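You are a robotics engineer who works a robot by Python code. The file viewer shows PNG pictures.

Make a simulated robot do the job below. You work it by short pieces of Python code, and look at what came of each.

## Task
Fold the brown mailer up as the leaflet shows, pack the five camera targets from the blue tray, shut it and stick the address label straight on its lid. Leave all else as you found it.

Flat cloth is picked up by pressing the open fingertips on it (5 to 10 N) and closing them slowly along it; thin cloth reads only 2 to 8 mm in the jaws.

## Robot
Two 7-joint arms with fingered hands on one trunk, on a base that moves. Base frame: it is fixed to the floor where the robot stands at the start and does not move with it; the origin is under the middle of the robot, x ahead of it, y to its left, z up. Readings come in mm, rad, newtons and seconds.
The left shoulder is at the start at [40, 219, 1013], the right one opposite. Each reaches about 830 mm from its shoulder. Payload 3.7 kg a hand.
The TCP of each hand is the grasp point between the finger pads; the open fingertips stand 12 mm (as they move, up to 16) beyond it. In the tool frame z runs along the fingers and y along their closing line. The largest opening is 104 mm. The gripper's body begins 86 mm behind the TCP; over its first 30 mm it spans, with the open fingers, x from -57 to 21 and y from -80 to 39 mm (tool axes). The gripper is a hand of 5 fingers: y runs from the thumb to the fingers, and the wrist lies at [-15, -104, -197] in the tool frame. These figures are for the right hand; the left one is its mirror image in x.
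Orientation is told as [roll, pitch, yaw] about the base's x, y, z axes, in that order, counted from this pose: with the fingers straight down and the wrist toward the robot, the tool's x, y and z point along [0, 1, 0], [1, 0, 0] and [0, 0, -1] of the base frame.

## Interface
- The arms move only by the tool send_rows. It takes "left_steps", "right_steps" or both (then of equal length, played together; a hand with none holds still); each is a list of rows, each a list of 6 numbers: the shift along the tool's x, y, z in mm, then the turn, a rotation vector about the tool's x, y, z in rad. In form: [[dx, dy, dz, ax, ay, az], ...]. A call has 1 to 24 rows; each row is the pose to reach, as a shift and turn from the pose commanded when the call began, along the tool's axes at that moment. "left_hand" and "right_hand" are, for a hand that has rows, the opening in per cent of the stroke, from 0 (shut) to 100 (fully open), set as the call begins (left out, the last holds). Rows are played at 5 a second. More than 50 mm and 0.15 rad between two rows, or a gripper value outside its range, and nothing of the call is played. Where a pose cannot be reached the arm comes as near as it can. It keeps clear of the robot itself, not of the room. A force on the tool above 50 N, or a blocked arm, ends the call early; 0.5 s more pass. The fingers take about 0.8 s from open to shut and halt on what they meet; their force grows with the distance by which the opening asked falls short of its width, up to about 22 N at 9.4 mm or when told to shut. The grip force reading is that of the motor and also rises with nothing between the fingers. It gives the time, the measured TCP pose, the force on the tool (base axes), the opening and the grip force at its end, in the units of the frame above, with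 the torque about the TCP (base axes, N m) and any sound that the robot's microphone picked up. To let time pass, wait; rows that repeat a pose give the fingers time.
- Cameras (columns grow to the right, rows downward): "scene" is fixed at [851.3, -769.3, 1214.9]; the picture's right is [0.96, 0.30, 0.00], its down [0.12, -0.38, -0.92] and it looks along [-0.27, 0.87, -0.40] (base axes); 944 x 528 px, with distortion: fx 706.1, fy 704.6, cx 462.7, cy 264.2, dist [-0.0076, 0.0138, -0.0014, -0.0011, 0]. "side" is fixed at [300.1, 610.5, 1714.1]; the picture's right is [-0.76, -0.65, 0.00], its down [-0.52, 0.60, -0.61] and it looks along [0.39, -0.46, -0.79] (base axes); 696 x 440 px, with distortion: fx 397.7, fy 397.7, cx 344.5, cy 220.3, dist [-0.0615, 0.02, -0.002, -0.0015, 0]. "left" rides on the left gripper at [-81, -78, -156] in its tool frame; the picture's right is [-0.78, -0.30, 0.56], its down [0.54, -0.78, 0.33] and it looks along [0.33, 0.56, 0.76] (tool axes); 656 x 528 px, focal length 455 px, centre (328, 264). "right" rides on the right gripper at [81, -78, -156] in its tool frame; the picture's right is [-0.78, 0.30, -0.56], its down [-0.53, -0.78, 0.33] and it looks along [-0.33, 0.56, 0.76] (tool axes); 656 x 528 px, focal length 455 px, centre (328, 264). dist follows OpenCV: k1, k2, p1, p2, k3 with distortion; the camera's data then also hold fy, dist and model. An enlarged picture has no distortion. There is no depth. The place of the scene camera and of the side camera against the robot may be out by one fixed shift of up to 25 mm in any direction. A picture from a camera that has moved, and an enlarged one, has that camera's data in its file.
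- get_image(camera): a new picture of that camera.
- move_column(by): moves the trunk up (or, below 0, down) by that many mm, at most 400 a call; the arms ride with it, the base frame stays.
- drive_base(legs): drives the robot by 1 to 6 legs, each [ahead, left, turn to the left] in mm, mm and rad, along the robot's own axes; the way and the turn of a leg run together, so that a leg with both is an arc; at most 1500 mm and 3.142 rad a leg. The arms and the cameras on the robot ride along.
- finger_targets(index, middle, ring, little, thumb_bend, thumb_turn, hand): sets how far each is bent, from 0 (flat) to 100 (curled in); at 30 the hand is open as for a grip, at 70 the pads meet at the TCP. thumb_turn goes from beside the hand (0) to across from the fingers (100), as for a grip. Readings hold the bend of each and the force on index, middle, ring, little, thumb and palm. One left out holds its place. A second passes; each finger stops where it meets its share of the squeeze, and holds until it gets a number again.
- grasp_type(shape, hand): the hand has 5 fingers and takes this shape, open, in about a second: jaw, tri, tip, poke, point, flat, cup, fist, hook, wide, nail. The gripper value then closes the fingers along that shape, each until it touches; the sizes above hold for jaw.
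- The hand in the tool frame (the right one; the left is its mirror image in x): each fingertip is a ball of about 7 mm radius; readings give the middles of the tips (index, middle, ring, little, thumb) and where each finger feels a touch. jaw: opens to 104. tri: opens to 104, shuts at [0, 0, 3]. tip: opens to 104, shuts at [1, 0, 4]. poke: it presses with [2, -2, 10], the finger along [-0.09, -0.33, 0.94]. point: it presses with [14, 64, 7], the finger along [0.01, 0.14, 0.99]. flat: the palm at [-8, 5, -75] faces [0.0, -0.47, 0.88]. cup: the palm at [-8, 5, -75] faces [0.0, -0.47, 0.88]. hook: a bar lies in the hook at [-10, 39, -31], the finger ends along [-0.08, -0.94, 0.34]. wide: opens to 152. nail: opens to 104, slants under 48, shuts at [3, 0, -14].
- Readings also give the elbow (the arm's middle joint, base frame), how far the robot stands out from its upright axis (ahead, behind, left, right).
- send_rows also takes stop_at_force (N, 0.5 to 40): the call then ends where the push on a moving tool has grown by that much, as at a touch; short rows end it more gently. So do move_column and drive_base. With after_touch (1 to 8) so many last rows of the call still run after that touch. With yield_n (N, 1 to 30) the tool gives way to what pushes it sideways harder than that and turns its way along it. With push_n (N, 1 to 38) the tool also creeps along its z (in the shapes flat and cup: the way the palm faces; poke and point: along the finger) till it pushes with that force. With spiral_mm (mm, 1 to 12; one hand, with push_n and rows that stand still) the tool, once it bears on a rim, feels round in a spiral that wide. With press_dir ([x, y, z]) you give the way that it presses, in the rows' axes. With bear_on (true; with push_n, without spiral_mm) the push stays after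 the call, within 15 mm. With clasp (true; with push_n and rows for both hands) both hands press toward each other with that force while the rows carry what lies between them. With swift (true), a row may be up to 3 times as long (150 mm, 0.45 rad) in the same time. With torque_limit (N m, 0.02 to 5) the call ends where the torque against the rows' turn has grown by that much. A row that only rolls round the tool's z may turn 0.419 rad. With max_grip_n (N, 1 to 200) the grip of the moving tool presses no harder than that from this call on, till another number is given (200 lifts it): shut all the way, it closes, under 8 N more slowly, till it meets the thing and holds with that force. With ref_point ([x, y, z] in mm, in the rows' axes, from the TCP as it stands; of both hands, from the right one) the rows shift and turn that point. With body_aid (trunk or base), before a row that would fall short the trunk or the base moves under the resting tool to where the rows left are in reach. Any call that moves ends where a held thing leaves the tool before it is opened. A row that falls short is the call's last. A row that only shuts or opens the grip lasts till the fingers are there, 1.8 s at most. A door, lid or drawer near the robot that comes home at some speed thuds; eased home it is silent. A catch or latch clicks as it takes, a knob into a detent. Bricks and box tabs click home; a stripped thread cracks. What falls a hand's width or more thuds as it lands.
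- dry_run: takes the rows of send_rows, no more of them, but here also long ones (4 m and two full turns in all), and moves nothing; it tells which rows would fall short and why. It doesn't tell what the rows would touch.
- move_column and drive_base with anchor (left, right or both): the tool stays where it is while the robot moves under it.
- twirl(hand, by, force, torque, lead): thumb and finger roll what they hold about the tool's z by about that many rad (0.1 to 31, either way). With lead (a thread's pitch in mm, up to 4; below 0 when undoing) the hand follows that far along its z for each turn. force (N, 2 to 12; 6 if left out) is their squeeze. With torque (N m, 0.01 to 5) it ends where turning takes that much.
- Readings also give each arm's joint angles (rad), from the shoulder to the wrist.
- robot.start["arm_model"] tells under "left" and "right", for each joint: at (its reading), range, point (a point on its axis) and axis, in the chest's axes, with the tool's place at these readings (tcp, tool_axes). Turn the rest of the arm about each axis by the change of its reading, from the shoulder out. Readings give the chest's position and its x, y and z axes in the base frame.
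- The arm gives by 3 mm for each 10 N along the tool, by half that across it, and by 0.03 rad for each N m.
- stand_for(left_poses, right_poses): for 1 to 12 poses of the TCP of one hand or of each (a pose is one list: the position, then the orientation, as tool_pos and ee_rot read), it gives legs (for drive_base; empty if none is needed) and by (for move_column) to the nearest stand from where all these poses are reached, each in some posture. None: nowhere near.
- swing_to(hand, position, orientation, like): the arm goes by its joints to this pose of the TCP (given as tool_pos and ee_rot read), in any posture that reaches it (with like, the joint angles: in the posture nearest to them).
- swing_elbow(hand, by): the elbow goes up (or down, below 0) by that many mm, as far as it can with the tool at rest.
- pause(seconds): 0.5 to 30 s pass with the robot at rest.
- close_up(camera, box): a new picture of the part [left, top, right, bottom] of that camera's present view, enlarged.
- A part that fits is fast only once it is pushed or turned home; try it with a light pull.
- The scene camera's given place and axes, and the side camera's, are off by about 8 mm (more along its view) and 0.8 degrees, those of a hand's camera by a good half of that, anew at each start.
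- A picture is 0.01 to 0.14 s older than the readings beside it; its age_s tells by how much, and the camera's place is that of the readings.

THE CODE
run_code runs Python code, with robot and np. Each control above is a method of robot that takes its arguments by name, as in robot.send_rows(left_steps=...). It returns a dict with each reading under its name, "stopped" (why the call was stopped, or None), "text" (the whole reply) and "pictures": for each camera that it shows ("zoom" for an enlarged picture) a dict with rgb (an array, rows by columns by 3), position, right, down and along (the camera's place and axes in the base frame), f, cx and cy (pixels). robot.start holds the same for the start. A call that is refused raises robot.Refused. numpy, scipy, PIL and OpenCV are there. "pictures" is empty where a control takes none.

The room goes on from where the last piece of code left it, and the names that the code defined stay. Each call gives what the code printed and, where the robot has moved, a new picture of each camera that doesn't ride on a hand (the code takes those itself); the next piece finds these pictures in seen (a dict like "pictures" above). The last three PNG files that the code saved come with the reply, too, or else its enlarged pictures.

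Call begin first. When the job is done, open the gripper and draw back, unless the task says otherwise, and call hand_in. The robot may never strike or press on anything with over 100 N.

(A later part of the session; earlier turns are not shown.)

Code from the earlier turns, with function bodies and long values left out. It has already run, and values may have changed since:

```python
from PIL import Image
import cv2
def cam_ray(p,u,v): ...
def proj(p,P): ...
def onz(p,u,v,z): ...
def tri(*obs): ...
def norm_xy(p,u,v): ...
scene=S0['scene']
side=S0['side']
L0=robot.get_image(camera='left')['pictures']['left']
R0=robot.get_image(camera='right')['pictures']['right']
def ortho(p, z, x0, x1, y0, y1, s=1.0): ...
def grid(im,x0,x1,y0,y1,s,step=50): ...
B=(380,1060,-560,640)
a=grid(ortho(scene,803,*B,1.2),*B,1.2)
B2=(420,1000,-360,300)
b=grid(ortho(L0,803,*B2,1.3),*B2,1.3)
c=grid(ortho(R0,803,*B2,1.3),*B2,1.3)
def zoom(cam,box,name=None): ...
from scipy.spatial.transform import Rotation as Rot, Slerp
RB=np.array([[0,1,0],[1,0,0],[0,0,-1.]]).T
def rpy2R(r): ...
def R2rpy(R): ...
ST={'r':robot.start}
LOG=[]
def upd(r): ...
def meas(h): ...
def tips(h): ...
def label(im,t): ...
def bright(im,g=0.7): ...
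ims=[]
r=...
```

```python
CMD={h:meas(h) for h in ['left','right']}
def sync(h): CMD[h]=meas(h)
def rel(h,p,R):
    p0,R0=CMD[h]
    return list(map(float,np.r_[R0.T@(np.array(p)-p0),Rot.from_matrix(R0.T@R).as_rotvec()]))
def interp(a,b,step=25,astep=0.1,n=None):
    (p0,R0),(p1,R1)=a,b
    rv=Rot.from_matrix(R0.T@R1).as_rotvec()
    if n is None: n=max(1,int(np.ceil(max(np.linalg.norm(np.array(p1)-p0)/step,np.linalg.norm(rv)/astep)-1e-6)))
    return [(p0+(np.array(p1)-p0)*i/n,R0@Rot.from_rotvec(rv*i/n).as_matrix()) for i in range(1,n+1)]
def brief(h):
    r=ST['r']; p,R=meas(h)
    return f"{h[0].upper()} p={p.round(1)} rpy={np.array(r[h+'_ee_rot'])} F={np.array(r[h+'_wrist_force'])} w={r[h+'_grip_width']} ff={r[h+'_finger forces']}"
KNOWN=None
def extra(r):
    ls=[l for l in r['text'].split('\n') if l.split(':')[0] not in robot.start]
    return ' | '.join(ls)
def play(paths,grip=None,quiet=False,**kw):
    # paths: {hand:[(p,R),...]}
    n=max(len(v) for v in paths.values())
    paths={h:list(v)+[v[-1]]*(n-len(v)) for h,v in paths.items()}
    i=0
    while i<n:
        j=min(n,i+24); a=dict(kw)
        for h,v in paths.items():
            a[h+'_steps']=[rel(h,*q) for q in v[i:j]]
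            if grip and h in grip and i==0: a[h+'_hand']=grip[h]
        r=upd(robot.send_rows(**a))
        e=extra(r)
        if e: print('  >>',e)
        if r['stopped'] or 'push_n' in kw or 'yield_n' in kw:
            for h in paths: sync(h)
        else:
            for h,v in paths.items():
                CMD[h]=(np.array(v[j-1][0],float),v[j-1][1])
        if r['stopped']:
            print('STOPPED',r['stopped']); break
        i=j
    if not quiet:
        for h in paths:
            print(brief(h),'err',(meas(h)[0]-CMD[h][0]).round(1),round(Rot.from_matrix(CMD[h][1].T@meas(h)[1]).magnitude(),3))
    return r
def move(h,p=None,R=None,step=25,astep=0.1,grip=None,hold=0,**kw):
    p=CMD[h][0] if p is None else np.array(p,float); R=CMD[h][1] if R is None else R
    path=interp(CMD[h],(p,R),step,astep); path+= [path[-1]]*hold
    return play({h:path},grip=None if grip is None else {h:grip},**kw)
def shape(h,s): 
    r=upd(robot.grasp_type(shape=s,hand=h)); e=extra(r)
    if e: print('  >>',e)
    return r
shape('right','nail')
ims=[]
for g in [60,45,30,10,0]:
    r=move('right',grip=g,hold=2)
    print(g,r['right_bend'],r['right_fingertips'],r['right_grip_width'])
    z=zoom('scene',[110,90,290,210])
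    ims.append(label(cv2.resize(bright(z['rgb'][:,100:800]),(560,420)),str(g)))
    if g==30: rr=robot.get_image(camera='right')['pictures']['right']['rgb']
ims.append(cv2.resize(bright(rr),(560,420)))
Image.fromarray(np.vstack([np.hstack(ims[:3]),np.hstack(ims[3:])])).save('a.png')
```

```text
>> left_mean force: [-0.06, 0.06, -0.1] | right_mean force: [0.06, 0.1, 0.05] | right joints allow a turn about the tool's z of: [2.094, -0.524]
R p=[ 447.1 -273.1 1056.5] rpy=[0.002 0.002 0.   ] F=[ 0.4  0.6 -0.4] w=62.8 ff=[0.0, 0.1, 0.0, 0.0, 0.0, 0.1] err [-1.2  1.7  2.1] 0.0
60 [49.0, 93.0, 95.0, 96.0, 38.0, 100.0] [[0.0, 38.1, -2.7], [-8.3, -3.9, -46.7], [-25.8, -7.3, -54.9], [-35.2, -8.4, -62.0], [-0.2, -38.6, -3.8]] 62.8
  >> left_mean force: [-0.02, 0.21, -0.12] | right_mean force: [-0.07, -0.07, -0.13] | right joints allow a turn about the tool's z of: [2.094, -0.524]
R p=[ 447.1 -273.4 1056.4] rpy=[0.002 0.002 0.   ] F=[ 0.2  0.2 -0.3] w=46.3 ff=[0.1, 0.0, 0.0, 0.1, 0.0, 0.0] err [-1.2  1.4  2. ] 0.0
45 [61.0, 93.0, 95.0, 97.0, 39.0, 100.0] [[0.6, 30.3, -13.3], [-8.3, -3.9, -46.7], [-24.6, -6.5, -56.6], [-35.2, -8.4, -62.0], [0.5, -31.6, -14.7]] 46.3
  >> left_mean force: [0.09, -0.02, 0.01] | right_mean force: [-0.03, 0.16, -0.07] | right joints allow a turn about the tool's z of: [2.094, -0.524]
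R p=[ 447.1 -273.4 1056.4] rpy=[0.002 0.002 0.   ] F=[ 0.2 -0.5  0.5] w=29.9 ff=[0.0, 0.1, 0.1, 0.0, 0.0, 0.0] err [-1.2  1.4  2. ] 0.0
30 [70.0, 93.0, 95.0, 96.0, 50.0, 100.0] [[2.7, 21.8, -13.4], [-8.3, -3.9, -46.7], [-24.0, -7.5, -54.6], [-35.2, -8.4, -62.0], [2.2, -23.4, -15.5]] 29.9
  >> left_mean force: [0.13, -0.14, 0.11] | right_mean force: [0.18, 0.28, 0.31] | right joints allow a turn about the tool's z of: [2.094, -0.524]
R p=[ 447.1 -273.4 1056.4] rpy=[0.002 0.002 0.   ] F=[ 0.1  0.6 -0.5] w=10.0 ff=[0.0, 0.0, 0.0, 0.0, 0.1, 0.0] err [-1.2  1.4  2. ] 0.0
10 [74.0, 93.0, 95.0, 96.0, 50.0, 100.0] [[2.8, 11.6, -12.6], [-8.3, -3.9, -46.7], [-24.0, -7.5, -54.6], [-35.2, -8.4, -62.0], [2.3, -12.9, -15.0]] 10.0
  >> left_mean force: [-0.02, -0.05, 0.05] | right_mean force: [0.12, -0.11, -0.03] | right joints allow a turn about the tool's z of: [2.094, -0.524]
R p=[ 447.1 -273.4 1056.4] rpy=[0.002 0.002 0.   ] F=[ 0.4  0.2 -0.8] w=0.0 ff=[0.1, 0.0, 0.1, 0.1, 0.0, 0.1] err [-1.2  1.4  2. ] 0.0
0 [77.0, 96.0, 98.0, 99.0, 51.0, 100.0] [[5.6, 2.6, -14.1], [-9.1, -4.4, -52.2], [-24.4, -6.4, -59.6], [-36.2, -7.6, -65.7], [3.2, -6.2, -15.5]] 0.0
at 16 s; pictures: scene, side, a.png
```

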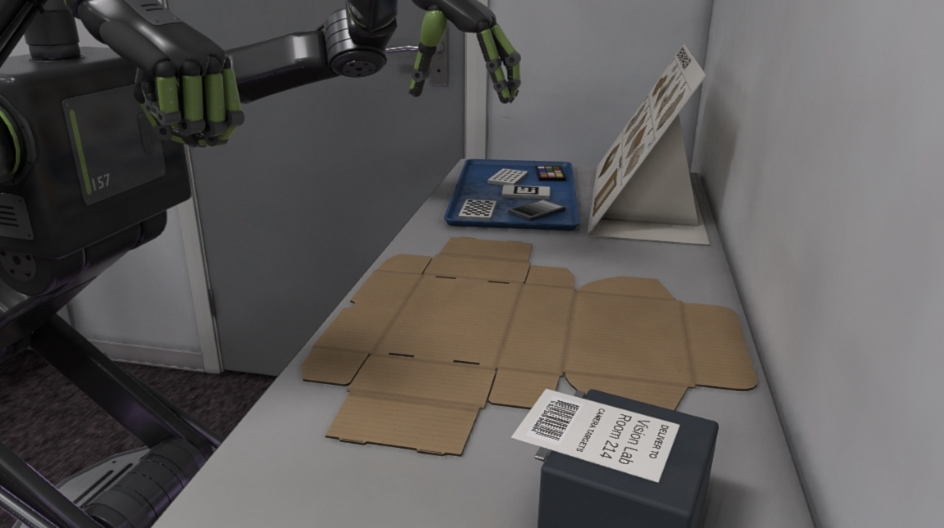

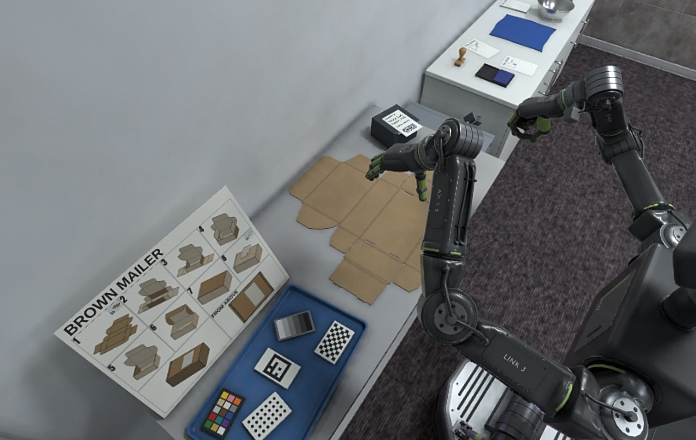

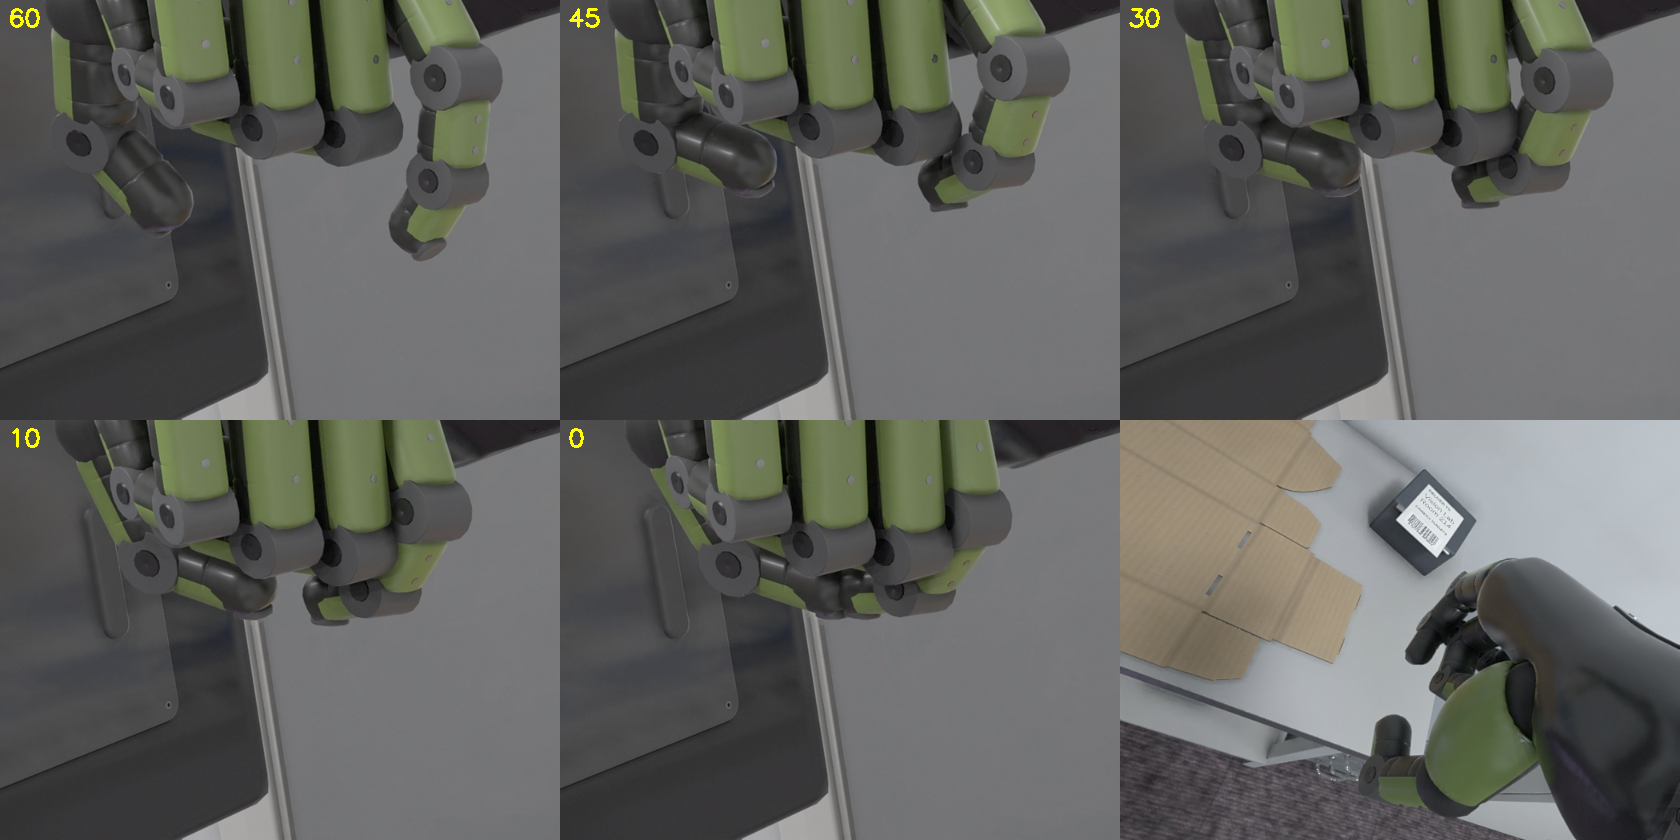

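```python
def extra(r):
    ls=[l for l in r['text'].split('\n') if l.split(':')[0] not in robot.start and 'mean force' not in l and 'joints allow' not in l and 'touch' not in l.split(':')[0]]
    return ' | '.join(ls)
def dry(h,poses):
    r=robot.dry_run(**{h+'_steps':[rel(h,*q) for q in poses]})
    return r['text']
def pic(c): return robot.get_image(camera=c)['pictures'][c]
sync('right'); sync('left')
shape('right','fist'); shape('left','fist')
PR=[((500,-100,980),(0,0,0.6)),((560,-190,990),(0,0,1.3)),((520,20,1000),(0,0.25,0.2)),((640,-120,980),(-0.2,0.2,1.6)),((520,-60,960),(0.1,-0.25,0.7))]
print(dry('left',[((450,300,1060),rpy2R((0,0,0)))]))
print(dry('right',[(p,rpy2R(r)) for p,r in PR]))
```

```text
every row is in reach
left fingertips at the last pose, as now bent (base frame): [[445.0, 296.0, 1117.0], [443.0, 311.0, 1115.0], [440.0, 327.0, 1120.0], [440.0, 339.0, 1123.0], [470.0, 280.0, 1079.0]]
right hand would fall short: row 2, 3, 4, 5 (row 2: joint 7 at its end (1 is at the shoulder); short by 76.0 mm and 0.489 rad; another posture of the arm reaches the last pose; with body_aid the robot looks for a place from which the rows are in reach)
right fingertips at the last pose, as now bent (base frame): [[505.0, -72.0, 1014.0], [513.0, -85.0, 1011.0], [522.0, -99.0, 1015.0], [529.0, -109.0, 1017.0], [518.0, -39.0, 984.0]]
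at 20 s; pictures: scene, side
```

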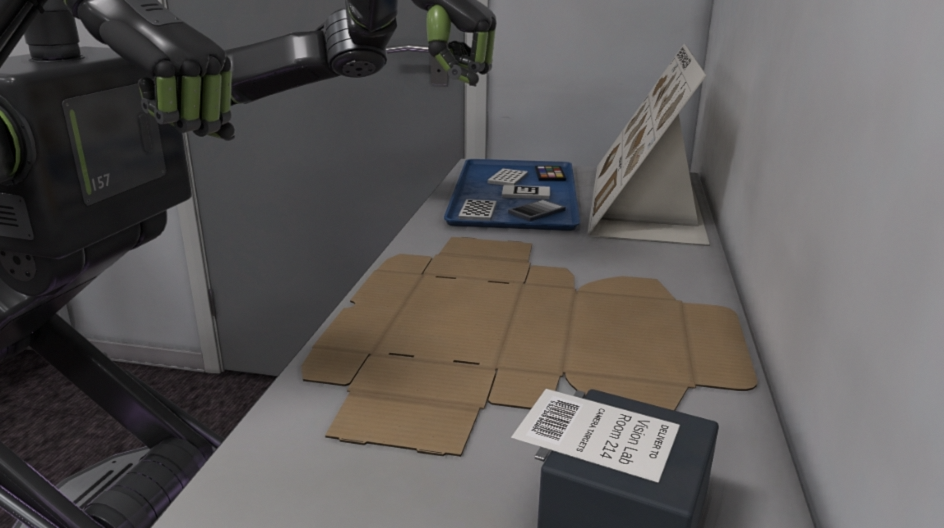

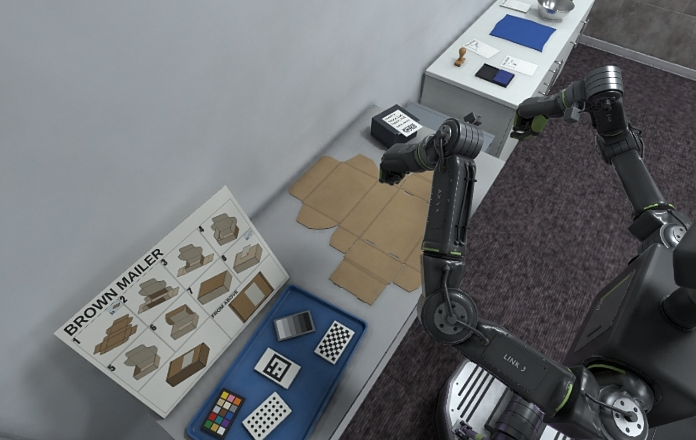

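```python
from scipy.optimize import least_squares
AM=robot.start['arm_model']
def chest():
    r=ST['r']; return np.array(r['chest position'],float), np.array(r['chest axes'],float).T
def rodr(a,t):
    K=np.array([[0,-a[2],a[1]],[a[2],0,-a[0]],[-a[1],a[0],0]]); return np.eye(3)+np.sin(t)*K+(1-np.cos(t))*K@K
_AM={h:dict(at=np.array(m['at']),pt=np.array(m['point']),ax=np.array(m['axis'])/np.linalg.norm(m['axis'],axis=1)[:,None],tcp=np.array(m['tcp']),R=Rot.from_matrix(np.array(m['tool_axes']).T).as_matrix(),rng=np.array(m['range'])) for h,m in AM.items()}
def fk(h,q,ch=None):
    m=_AM[h]; c,C=chest() if ch is None else ch
    R=C.copy(); t=c.copy(); pts=[]; axs=[]
    for i in range(7):
        pts.append(R@m['pt'][i]+t); axs.append(R@m['ax'][i])
        Ri=rodr(m['ax'][i],q[i]-m['at'][i]); t=t+R@(m['pt'][i]-Ri@m['pt'][i]); R=R@Ri
    return R@m['tcp']+t,R@m['R'],np.array(pts),np.array(axs)
def ik(h,p,R,q0,ch=None,it=60,margin=0.03):
    m=_AM[h]; q=np.array(q0,float); lo=m['rng'][:,0]+margin; hi=m['rng'][:,1]-margin
    for k in range(it):
        pp,RR,pts,axs=fk(h,q,ch)
        e=np.r_[(np.array(p)-pp)/300,Rot.from_matrix(R@RR.T).as_rotvec()]
        if np.abs(e).max()<5e-4: break
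        J=np.vstack([np.cross(axs,pp-pts).T/300,axs.T])
        act=np.ones(7,bool)
        for _ in range(3):
            Ja=J*act; dq=Ja.T@np.linalg.solve(Ja@Ja.T+2e-3*np.eye(6),e)
            bad=((q<=lo+1e-9)&(dq<0))|((q>=hi-1e-9)&(dq>0))
            if not bad.any(): break
            act&=~bad
        s=np.abs(dq).max(); 
        if s>0.3: dq*=0.3/s
        q=np.clip(q+dq,lo,hi)
    return q,float(np.linalg.norm(e[:3])*300),float(np.linalg.norm(e[3:]))
def Q(h): return np.array(ST['r'][h+'_joint angles'])
for h in ['left','right']:
    p,R,pts,_=fk(h,Q(h)); print(h,p,meas(h)[0],R2rpy(R)); print(pts)
q0=Q('right').copy(); q0[4]+=np.pi; q0[5]*=-1; q0[6]+=np.pi
print(ik('right',*meas('right'),q0))
for p,r in PR: print(ik('right',p,rpy2R(r),q0))
```

```text
left [ 585.36    59.362 1067.069] [ 586.3   58.7 1065.9] [-0.     0.     0.002]
[[  40.401  150.399 1012.81 ]
 [  40.401  218.9   1012.792]
 [ 130.751  239.496 1034.379]
 [ 342.945  270.595 1095.31 ]
 [ 398.742  214.809 1149.623]
 [ 480.947   74.326 1264.354]
 [ 514.037   74.303 1220.371]]
right [ 445.702 -271.992 1057.183] [ 447.  -273.4 1056.4] [0.001 0.    0.001]
[[  40.402 -150.801 1012.749]
 [  40.402 -219.401 1012.766]
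 [  99.609 -293.855 1015.148]
 [ 247.357 -459.452 1036.168]
 [ 287.558 -412.715 1109.609]
 [ 341.351 -287.23  1254.488]
 [ 374.409 -287.103 1210.48 ]]
(array([ 1.631,  0.917, -0.754,  1.879,  1.323, -1.977,  0.769]), 0.0016959229306009115, 7.164237607597547e-06)
(array([ 1.459,  0.562, -0.847,  1.767,  1.267, -1.672,  0.448]), 0.020846685699610602, 3.307085502219914e-05)
(array([ 1.525,  0.533, -0.761,  1.105,  1.612, -1.77 , -0.687]), 0.10586033650621499, 7.52816778797321e-05)
(array([ 1.735,  0.095, -1.099,  1.221,  1.23 , -1.834,  0.836]), 0.004030766905245857, 9.355477375605503e-06)
(array([ 1.76 ,  0.102, -0.951,  0.41 ,  1.442, -1.701, -1.32 ]), 0.03239087296791963, 7.4113813395687e-05)
(array([ 1.275,  0.586, -0.784,  1.829,  1.214, -1.351,  0.369]), 0.01719468832685443, 4.7977349588531603e-05)
at 20 s; pictures: none, as the robot has not moved
```

```python
move('left',(450,300,1060),rpy2R((0,0,0)),step=35)
def swing(h,p,R,like=None):
    a=dict(hand=h,position=[float(x) for x in p],orientation=[float(x) for x in R2rpy(R)])
    if like is not None: a['like']=[float(x) for x in like]
    r=upd(robot.swing_to(**a)); CMD[h]=(np.array(p,float),R); print(extra(r)); print(brief(h),Q(h)); return r
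p=np.array([480,-220,1060.]);R=rpy2R((0,-0.3,0.3))
q,e1,e2=ik('right',p,R,q0); print(q,e1,e2)
try:
    swing('right',p,R,q)
except robot.Refused as e: print('refused',e)
```

```text
L p=[ 452.1  301.8 1059.2] rpy=[-0.001 -0.001  0.   ] F=[0.  0.2 0.7] w=0.1 ff=[0.0, 0.0, 0.0, 0.0, 0.0, 0.0] err [ 2.1  1.8 -0.8] 0.001
[ 1.446  0.924 -0.636  2.009  1.239 -1.619  0.591] 0.0027408122012741324 1.0536606426379538e-05

R p=[ 481.3 -219.8 1060.4] rpy=[ 0.    -0.302  0.3  ] F=[-0.5  1.   0.5] w=96.0 ff=[0.0, 0.1, 0.0, 0.0, 0.1, 0.1] [ 1.548  0.97  -0.754  1.998  1.29  -1.56   0.614]
at 29 s; pictures: scene, side
```

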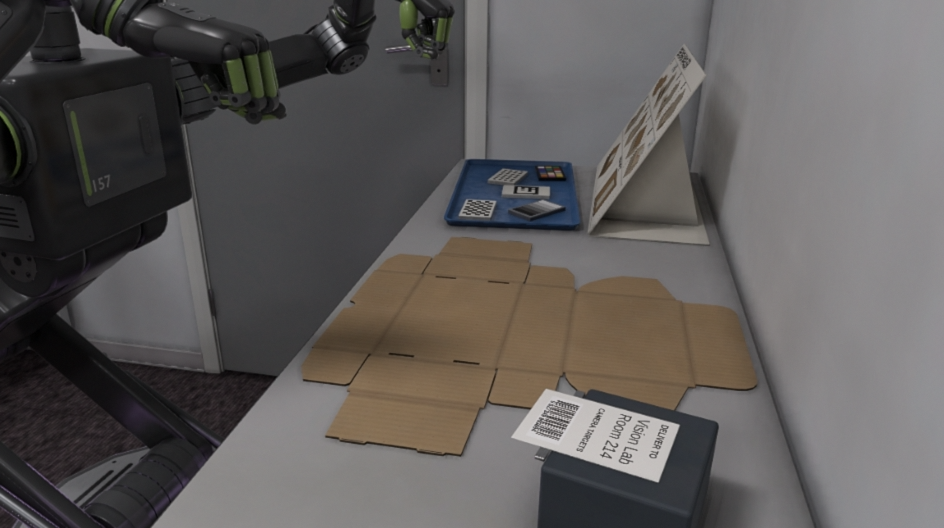

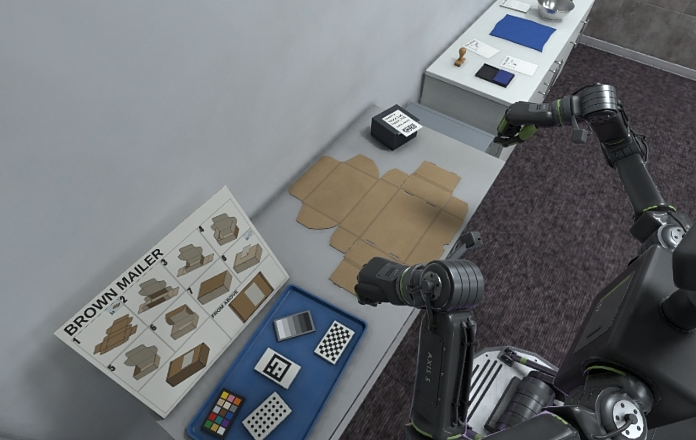

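```python
VIEWS=[]
def view(h):
    r=upd(robot.get_image(camera=h)); p=r['pictures'][h]; p['hand']=h; p['tool']=meas(h); return p
PR=[((500,-100,980),(0,0,0.6)),((560,-190,990),(0,0,1.3)),((520,20,1000),(0,0.25,0.2)),((620,-140,980),(-0.2,0.2,1.6)),((520,-60,960),(0.1,-0.2,0.7))]
for p,r in PR:
    move('right',p,rpy2R(r),step=35,hold=1); VIEWS.append(view('right'))
move('right',(450,-330,1040),rpy2R((0,-0.1,0.3)),step=35)
PL=[((500,60,980),(0,0,-0.45)),((560,140,990),(0,0,-1.2)),((520,-50,1000),(0,0.25,-0.05)),((590,110,980),(0.2,0.2,-1.5)),((520,20,960),(-0.1,-0.2,-0.6))]
for p,r in PL:
    move('left',p,rpy2R(r),step=35,hold=1); VIEWS.append(view('left'))
move('left',(430,340,1060),rpy2R((0,-0.1,-0.2)),step=35)
ims=[cv2.resize(v['rgb'],(328,264)) for v in VIEWS]
Image.fromarray(np.vstack([np.hstack(ims[:5]),np.hstack(ims[5:])])).save('a.png')
print(ST['r']['chest position'])
```

```text
R p=[ 500.7 -100.4  979.9] rpy=[-0.001  0.002  0.604] F=[-0.1  0.3 -0.3] w=96.0 ff=[0.1, 0.1, 0.0, 0.0, 0.1, 0.1] err [ 0.7 -0.4 -0.1] 0.005
R p=[ 560.7 -189.7  988.2] rpy=[ 0.009 -0.001  1.297] F=[-0.2  0.9  0.3] w=96.0 ff=[0.1, 0.0, 0.1, 0.1, 0.0, 0.0] err [ 0.7  0.3 -1.8] 0.01
R p=[ 520.6   19.8 1000.5] rpy=[-0.004  0.25   0.197] F=[-0.4  0.8 -0.1] w=96.0 ff=[0.0, 0.0, 0.0, 0.1, 0.0, 0.0] err [ 0.6 -0.2  0.5] 0.004
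R p=[ 620.8 -140.4  980.7] rpy=[-0.205  0.196  1.602] F=[ 0.1 -0.9  0.1] w=96.0 ff=[0.0, 0.0, 0.0, 0.0, 0.1, 0.1] err [ 0.8 -0.4  0.7] 0.007
R p=[521.4 -61.5 957.7] rpy=[ 0.103 -0.2    0.696] F=[-0.1  0.3 -0.1] w=96.0 ff=[0.0, 0.0, 0.0, 0.0, 0.0, 0.1] err [ 1.4 -1.5 -2.3] 0.004
R p=[ 449.8 -334.2 1041.8] rpy=[-0.001 -0.096  0.301] F=[ 0.1 -0.8 -0.9] w=96.0 ff=[0.1, 0.0, 0.0, 0.0, 0.0, 0.0] err [-0.2 -4.2  1.8] 0.004
L p=[500.5  61.1 981.2] rpy=[-0.002  0.003 -0.447] F=[ 0.4 -0.5 -0.1] w=0.1 ff=[0.0, 0.0, 0.0, 0.1, 0.0, 0.1] err [0.5 1.1 1.2] 0.005
L p=[559.5 140.2 991.2] rpy=[-0.002  0.002 -1.198] F=[ 0.1 -0.4 -0.1] w=0.1 ff=[0.0, 0.1, 0.1, 0.0, 0.0, 0.1] err [-0.5  0.2  1.2] 0.003
L p=[ 519.8  -49.5 1001.9] rpy=[-0.004  0.249 -0.052] F=[-0.5  0.3  0.2] w=0.1 ff=[0.0, 0.0, 0.0, 0.1, 0.1, 0.0] err [-0.2  0.5  1.9] 0.004
L p=[590.5 112.2 979.6] rpy=[ 0.2    0.197 -1.503] F=[0.8 0.9 0.2] w=0.1 ff=[0.1, 0.0, 0.0, 0.0, 0.1, 0.0] err [ 0.5  2.2 -0.4] 0.004
L p=[519.9  20.4 961.1] rpy=[-0.103 -0.205 -0.599] F=[ 0.3  0.5 -0.7] w=0.1 ff=[0.0, 0.0, 0.1, 0.0, 0.0, 0.1] err [-0.1  0.4  1.1] 0.006
L p=[ 427.6  340.8 1060.5] rpy=[-0.002 -0.106 -0.201] F=[ 0.6 -0.1 -0.1] w=0.1 ff=[0.0, 0.0, 0.1, 0.0, 0.1, 0.0] err [-2.4  0.8  0.5] 0.006
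[0.7, 0.6, 1018.2]
at 60 s; pictures: scene, side, a.png
```

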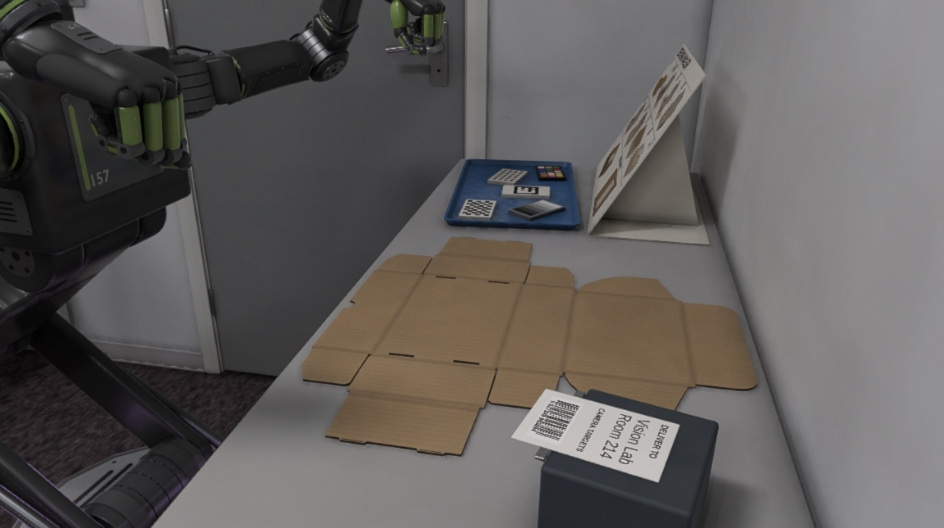

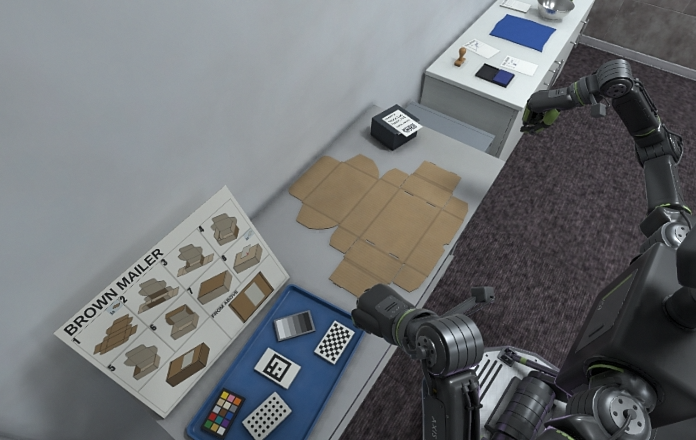

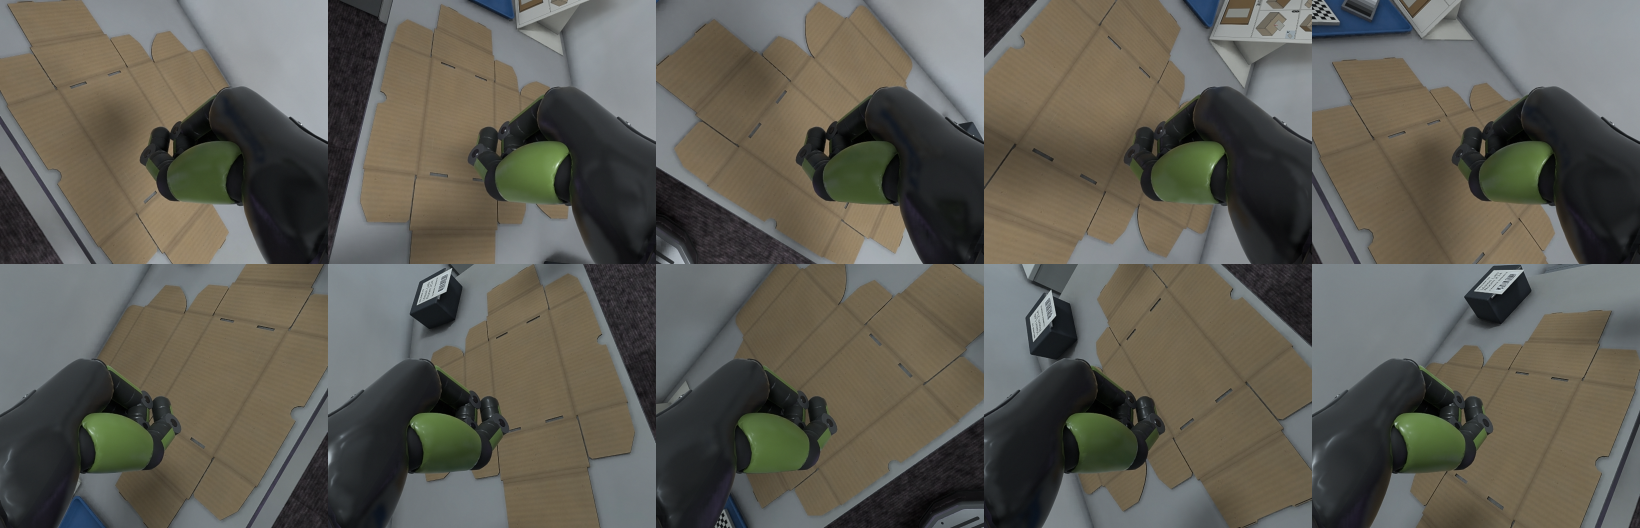

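```python
ZS=[zoom('scene',[290,220,780,480]), zoom('side',[280,140,480,315])]
ZS[0]['hand']='scene'; ZS[1]['hand']='side'
L0['hand']='left'; R0['hand']='right'
B3=(430,1000,-320,280); sc=2.0
def brown(im):
    im=im.astype(np.float32); s=im.sum(2)+1
    c=(im[...,0]-im[...,2])/s
    b=np.clip((c-0.03)/0.07,0,1)*((im[...,0]>im[...,1]))
    g=im.mean(2); loc=cv2.GaussianBlur(g*b,(0,0),14)/(cv2.GaussianBlur(b.astype(np.float32),(0,0),14)+1e-3)
    return (b*np.clip((g/(loc+1)-0.55)/0.4,0,1.15)).astype(np.float32)
ref=ortho(ZS[1],803,*B3,sc)
Image.fromarray(grid(ref,*B3,sc)).save('a.png')
```

```text
at 60 s; pictures: a.png
```

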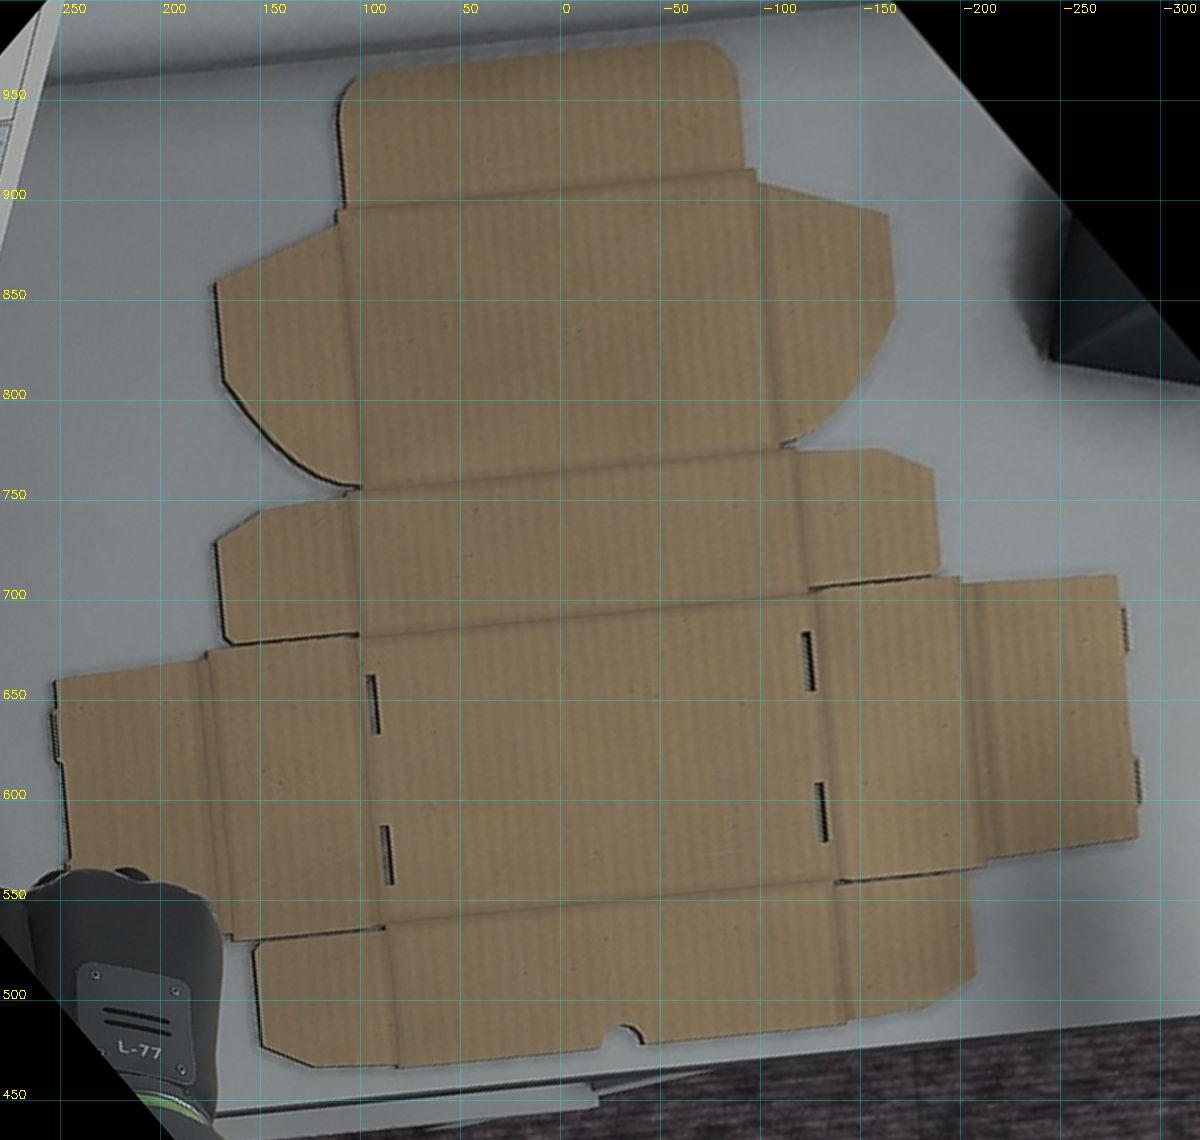

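```python
feat=[(373,704),(387,855),(808,661),(823,812),(622,1035),(350,490),(218,285),(338,215),(750,175),(886,216),(785,445),(930,470),(945,572),(1115,580),(1135,835),(980,865),(972,978),(845,883),(383,930),(262,1045),(245,938),(222,648),(218,542),(58,684),(358,636),(815,590),(355,85),(722,50)]
bref=brown(ref)
ALLV=VIEWS+[L0,R0]+ZS
def handmask(v):
    m=np.ones(v['rgb'].shape[:2],np.uint8)
    if v['hand'] in('left','right'):
        poly=np.array([[270,300],[340,230],[440,165],[656,165],[656,528],[480,528],[470,425],[330,420]])
        if v is L0 or v is R0: poly=np.array([[320,200],[440,165],[656,165],[656,528],[230,528],[330,380]])
        if v['hand']=='left': poly[:,0]=656-poly[:,0]
        cv2.fillPoly(m,[poly],0)
    return m
OBS=[]
for vi,v in enumerate(ALLV):
    o=brown(ortho(v,803,*B3,sc)); vm=dict(v); vm['rgb']=handmask(v)*255; m=ortho(vm,803,*B3,sc)>200
    got=[]
    for fi,(c,r_) in enumerate(feat):
        w=36; S=55
        T=bref[max(0,r_-w):r_+w,max(0,c-w):c+w]
        pad=120; op=np.pad(o,pad); mp=np.pad(m,pad)
        I=op[r_-w-S+pad:r_+w+S+pad,c-w-S+pad:c+w+S+pad]
        res=cv2.matchTemplate(cv2.GaussianBlur(I,(0,0),1.5),cv2.GaussianBlur(T,(0,0),1.5),cv2.TM_CCOEFF_NORMED)
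        _,mx,_,loc=cv2.minMaxLoc(res); dc,dr=loc[0]-S,loc[1]-S
        if mx>0.7 and mp[r_+dr-w+pad:r_+dr+w+pad,c+dc-w+pad:c+dc+w+pad].all():
            got.append((fi,dc,dr))
    g=np.array(got); med=np.median(g[:,1:],0)
    g=g[np.linalg.norm(g[:,1:]-med,axis=1)<14]
    print(vi,v['hand'],len(g),med/sc)
    for fi,dc,dr in g:
        c,r_=feat[fi]; P=[B3[1]-(r_+dr)/sc,B3[3]-(c+dc)/sc,803]
        OBS.append((vi,fi,proj(v,P)[0]))
def corr(v,d):
    # d: shift (cam axes), rotvec (cam axes)
    Rc=np.c_[v['right'],v['down'],v['along']]; Rc=Rot.from_matrix(Rc).as_matrix()
    w=dict(v); w['position']=np.array(v['position'])+Rc@d[:3]; Rn=Rc@Rot.from_rotvec(d[3:]).as_matrix()
    w['right'],w['down'],w['along']=Rn.T; return w
CN=['left','right','scene','side']; nv=len(ALLV); nf=len(feat)
P0=np.array([[B3[1]-r_/sc,B3[3]-c/sc] for c,r_ in feat])
def unpack(x): return x[:24].reshape(4,6),x[24],x[25:25+2*nf].reshape(nf,2),x[25+2*nf:].reshape(nv,6)
def resid(x):
    D,z,P,E=unpack(x); out=[]
    for vi,v in enumerate(ALLV):
        w=corr(v,D[CN.index(v['hand'])]+E[vi]); ob=[o for o in OBS if o[0]==vi]
        PP=np.c_[P[[o[1] for o in ob]],np.full(len(ob),z)]
        dist=np.linalg.norm(PP-w['position'],axis=1)[:,None]
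        out.append(((proj(w,PP)-np.array([o[2] for o in ob]))*dist/v['f']/0.6).ravel())
    sig=np.array([[3,3,3,.006,.006,.006]]*2+[[14,14,14,.012,.012,.012]]*2)
    se=np.array([[.8,.8,.8,.002,.002,.002] if v['hand'] in('left','right') else [.01,.01,.01,1e-5,1e-5,1e-5] for v in ALLV])
    return np.r_[np.concatenate(out),(D/sig).ravel(),(E/se).ravel(),((P-P0)/200).ravel()]
x0=np.r_[np.zeros(24),803,P0.ravel(),np.zeros(nv*6)]
sol=least_squares(resid,x0,loss='soft_l1',x_scale='jac',max_nfev=40)
D,zt,PF,E=unpack(sol.x); print(D,zt); print(np.sqrt(np.mean(sol.fun[:2*len(OBS)]**2))*0.6); print(E.round(4))
```

```text
0 right 11 [16.5 12.5]
1 right 12 [20.  12.5]
2 right 9 [14.5 13. ]
3 right 14 [18.   11.75]
4 right 9 [18.5 13.5]
5 left 10 [7.75 9.25]
6 left 11 [9.25 6.25]
7 left 6 [10.5 13.5]
8 left 10 [12.5  3.5]
9 left 13 [9.5 9.5]
10 left 6 [11.   13.25]
11 right 8 [16.5 11. ]
12 scene 16 [8.5 9.5]
13 side 21 [0. 0.]
[[  0.602  -2.447  -4.554   0.006   0.004  -0.003]
 [  3.55    1.619  -0.675   0.006  -0.002   0.002]
 [  4.023   6.971 -16.304   0.004  -0.007  -0.007]
 [ 10.309 -12.547   7.823  -0.008   0.008  -0.006]] 802.768509907459
0.1571371994987193
[[ 0.007  0.386  0.215 -0.001  0.     0.   ]
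 [ 0.189  0.136  0.267  0.     0.     0.   ]
 [ 0.773  0.147 -0.125 -0.     0.001 -0.   ]
 [-0.384 -0.146  0.272  0.    -0.001 -0.   ]
 [ 0.123 -0.769 -0.271  0.001  0.     0.001]
 [ 0.609 -0.09  -0.038 -0.001  0.002 -0.001]
 [-0.321  0.133  0.093 -0.    -0.001 -0.   ]
 [-0.245 -0.279 -0.17   0.001 -0.    -0.   ]
 [ 0.141 -0.192 -0.085  0.001  0.     0.001]
 [-0.081  0.656 -0.359 -0.001  0.     0.001]
 [ 0.031 -0.245  0.384  0.001 -0.    -0.001]
 [-0.403  0.178 -0.438  0.    -0.002 -0.001]
 [ 0.     0.    -0.     0.    -0.    -0.   ]
 [ 0.    -0.     0.    -0.     0.    -0.   ]]
at 60 s; pictures: none, as the robot has not moved
```

```python
CAL={n:D[i].copy() for i,n in enumerate(CN)}
def fix(v,cam): 
    w=corr(v,CAL[cam]); w['cam']=cam; return w
def pic(c):
    r=robot.get_image(camera=c); return fix(r['pictures'][c],c)
def zoom(cam,box,name=None):
    z=fix(robot.close_up(camera=cam,box=[int(b) for b in box])['pictures']['zoom'],cam)
    if name: Image.fromarray(z['rgb']).save(name)
    return z
sl=PF[:4]; print(sl)
ctr=sl.mean(0); vv=(sl[0]+sl[1]-sl[2]-sl[3]); yaw0=np.arctan2(vv[1],vv[0])-np.pi/2; print(ctr,yaw0,np.linalg.norm(vv)/2)
BX={'c':np.r_[ctr,800.0],'yaw':yaw0}
def Rz(a): return Rot.from_euler('z',a).as_matrix()
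def W(u,v=None,w=None):
    P=np.array(u,float) if v is None else np.array([u,v,w],float)
    return P@Rz(BX['yaw']).T+BX['c']
def Bf(P): return (np.array(P,float)-BX['c'])@Rz(BX['yaw'])
def orthoB(p,w,u0,u1,v0,v1,s=2.0,g=True,step=50):
    xs=np.arange(u1,u0,-1/s); ys=np.arange(v1,v0,-1/s)
    X,Y=np.meshgrid(xs,ys,indexing='ij')
    uv=proj(p,W(np.c_[X.ravel(),Y.ravel(),np.full(X.size,w)])).astype(np.float32).reshape(X.shape+(2,))
    im=cv2.remap(p['rgb'],uv[...,0],uv[...,1],cv2.INTER_CUBIC)
    return grid(im,u0,u1,v0,v1,s,step) if g else im
Image.fromarray(orthoB(fix(ZS[1],'side'),2.8,-180,380,-280,280,2.5)).save('a.png')
```

```text
[[ 637.514   76.813]
 [ 562.538   69.295]
 [ 659.193 -139.846]
 [ 583.968 -148.308]]
[610.803 -35.512] 0.09894398706172947 218.1982685568745
at 60 s; pictures: a.png
```

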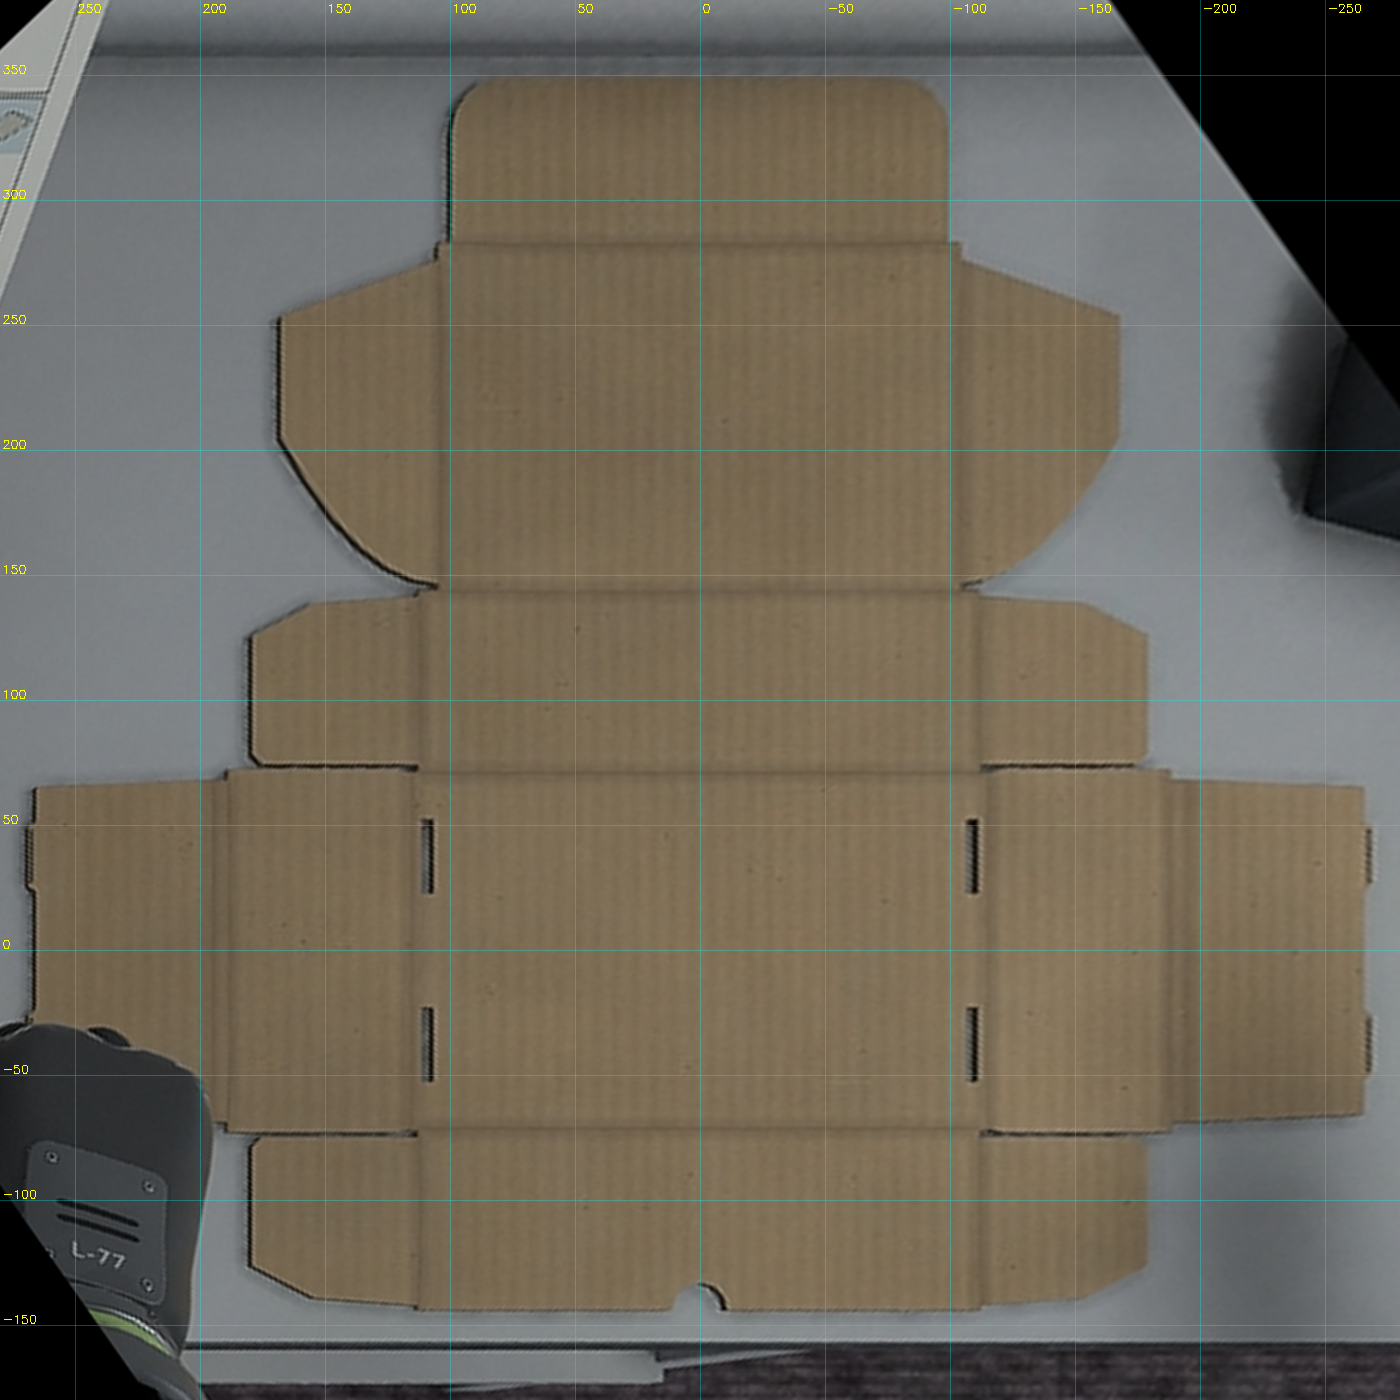

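```python
z1=zoom('side',[380,200,696,440]); 
Image.fromarray(bright(z1['rgb'],0.6)).save('a.png')
z2=zoom('scene',[0,200,420,528]); Image.fromarray(bright(z2['rgb'],0.6)).save('b.png')
a=pic('left');b=pic('right'); Image.fromarray(bright(np.hstack([a['rgb'],b['rgb']]),0.6)).save('c.png')
print(ST['r']['stands out'])
sd=fix(side,'side')
for uv in [(440,400),(455,365),(490,348),(530,358)]:
    print([onz(sd,*uv,z).round(0) for z in (150,250)])
```

```text
[488.0, 417.0, 590.0, 587.0]
[array([239.,  92., 150.]), array([243., 124., 250.])]
[array([265., -56., 150.]), array([267., -15., 250.])]
[array([ 191., -207.,  150.]), array([ 198., -156.,  250.])]
[array([  46., -274.,  150.]), array([  62., -219.,  250.])]
at 60 s; pictures: a.png, b.png, c.png
```

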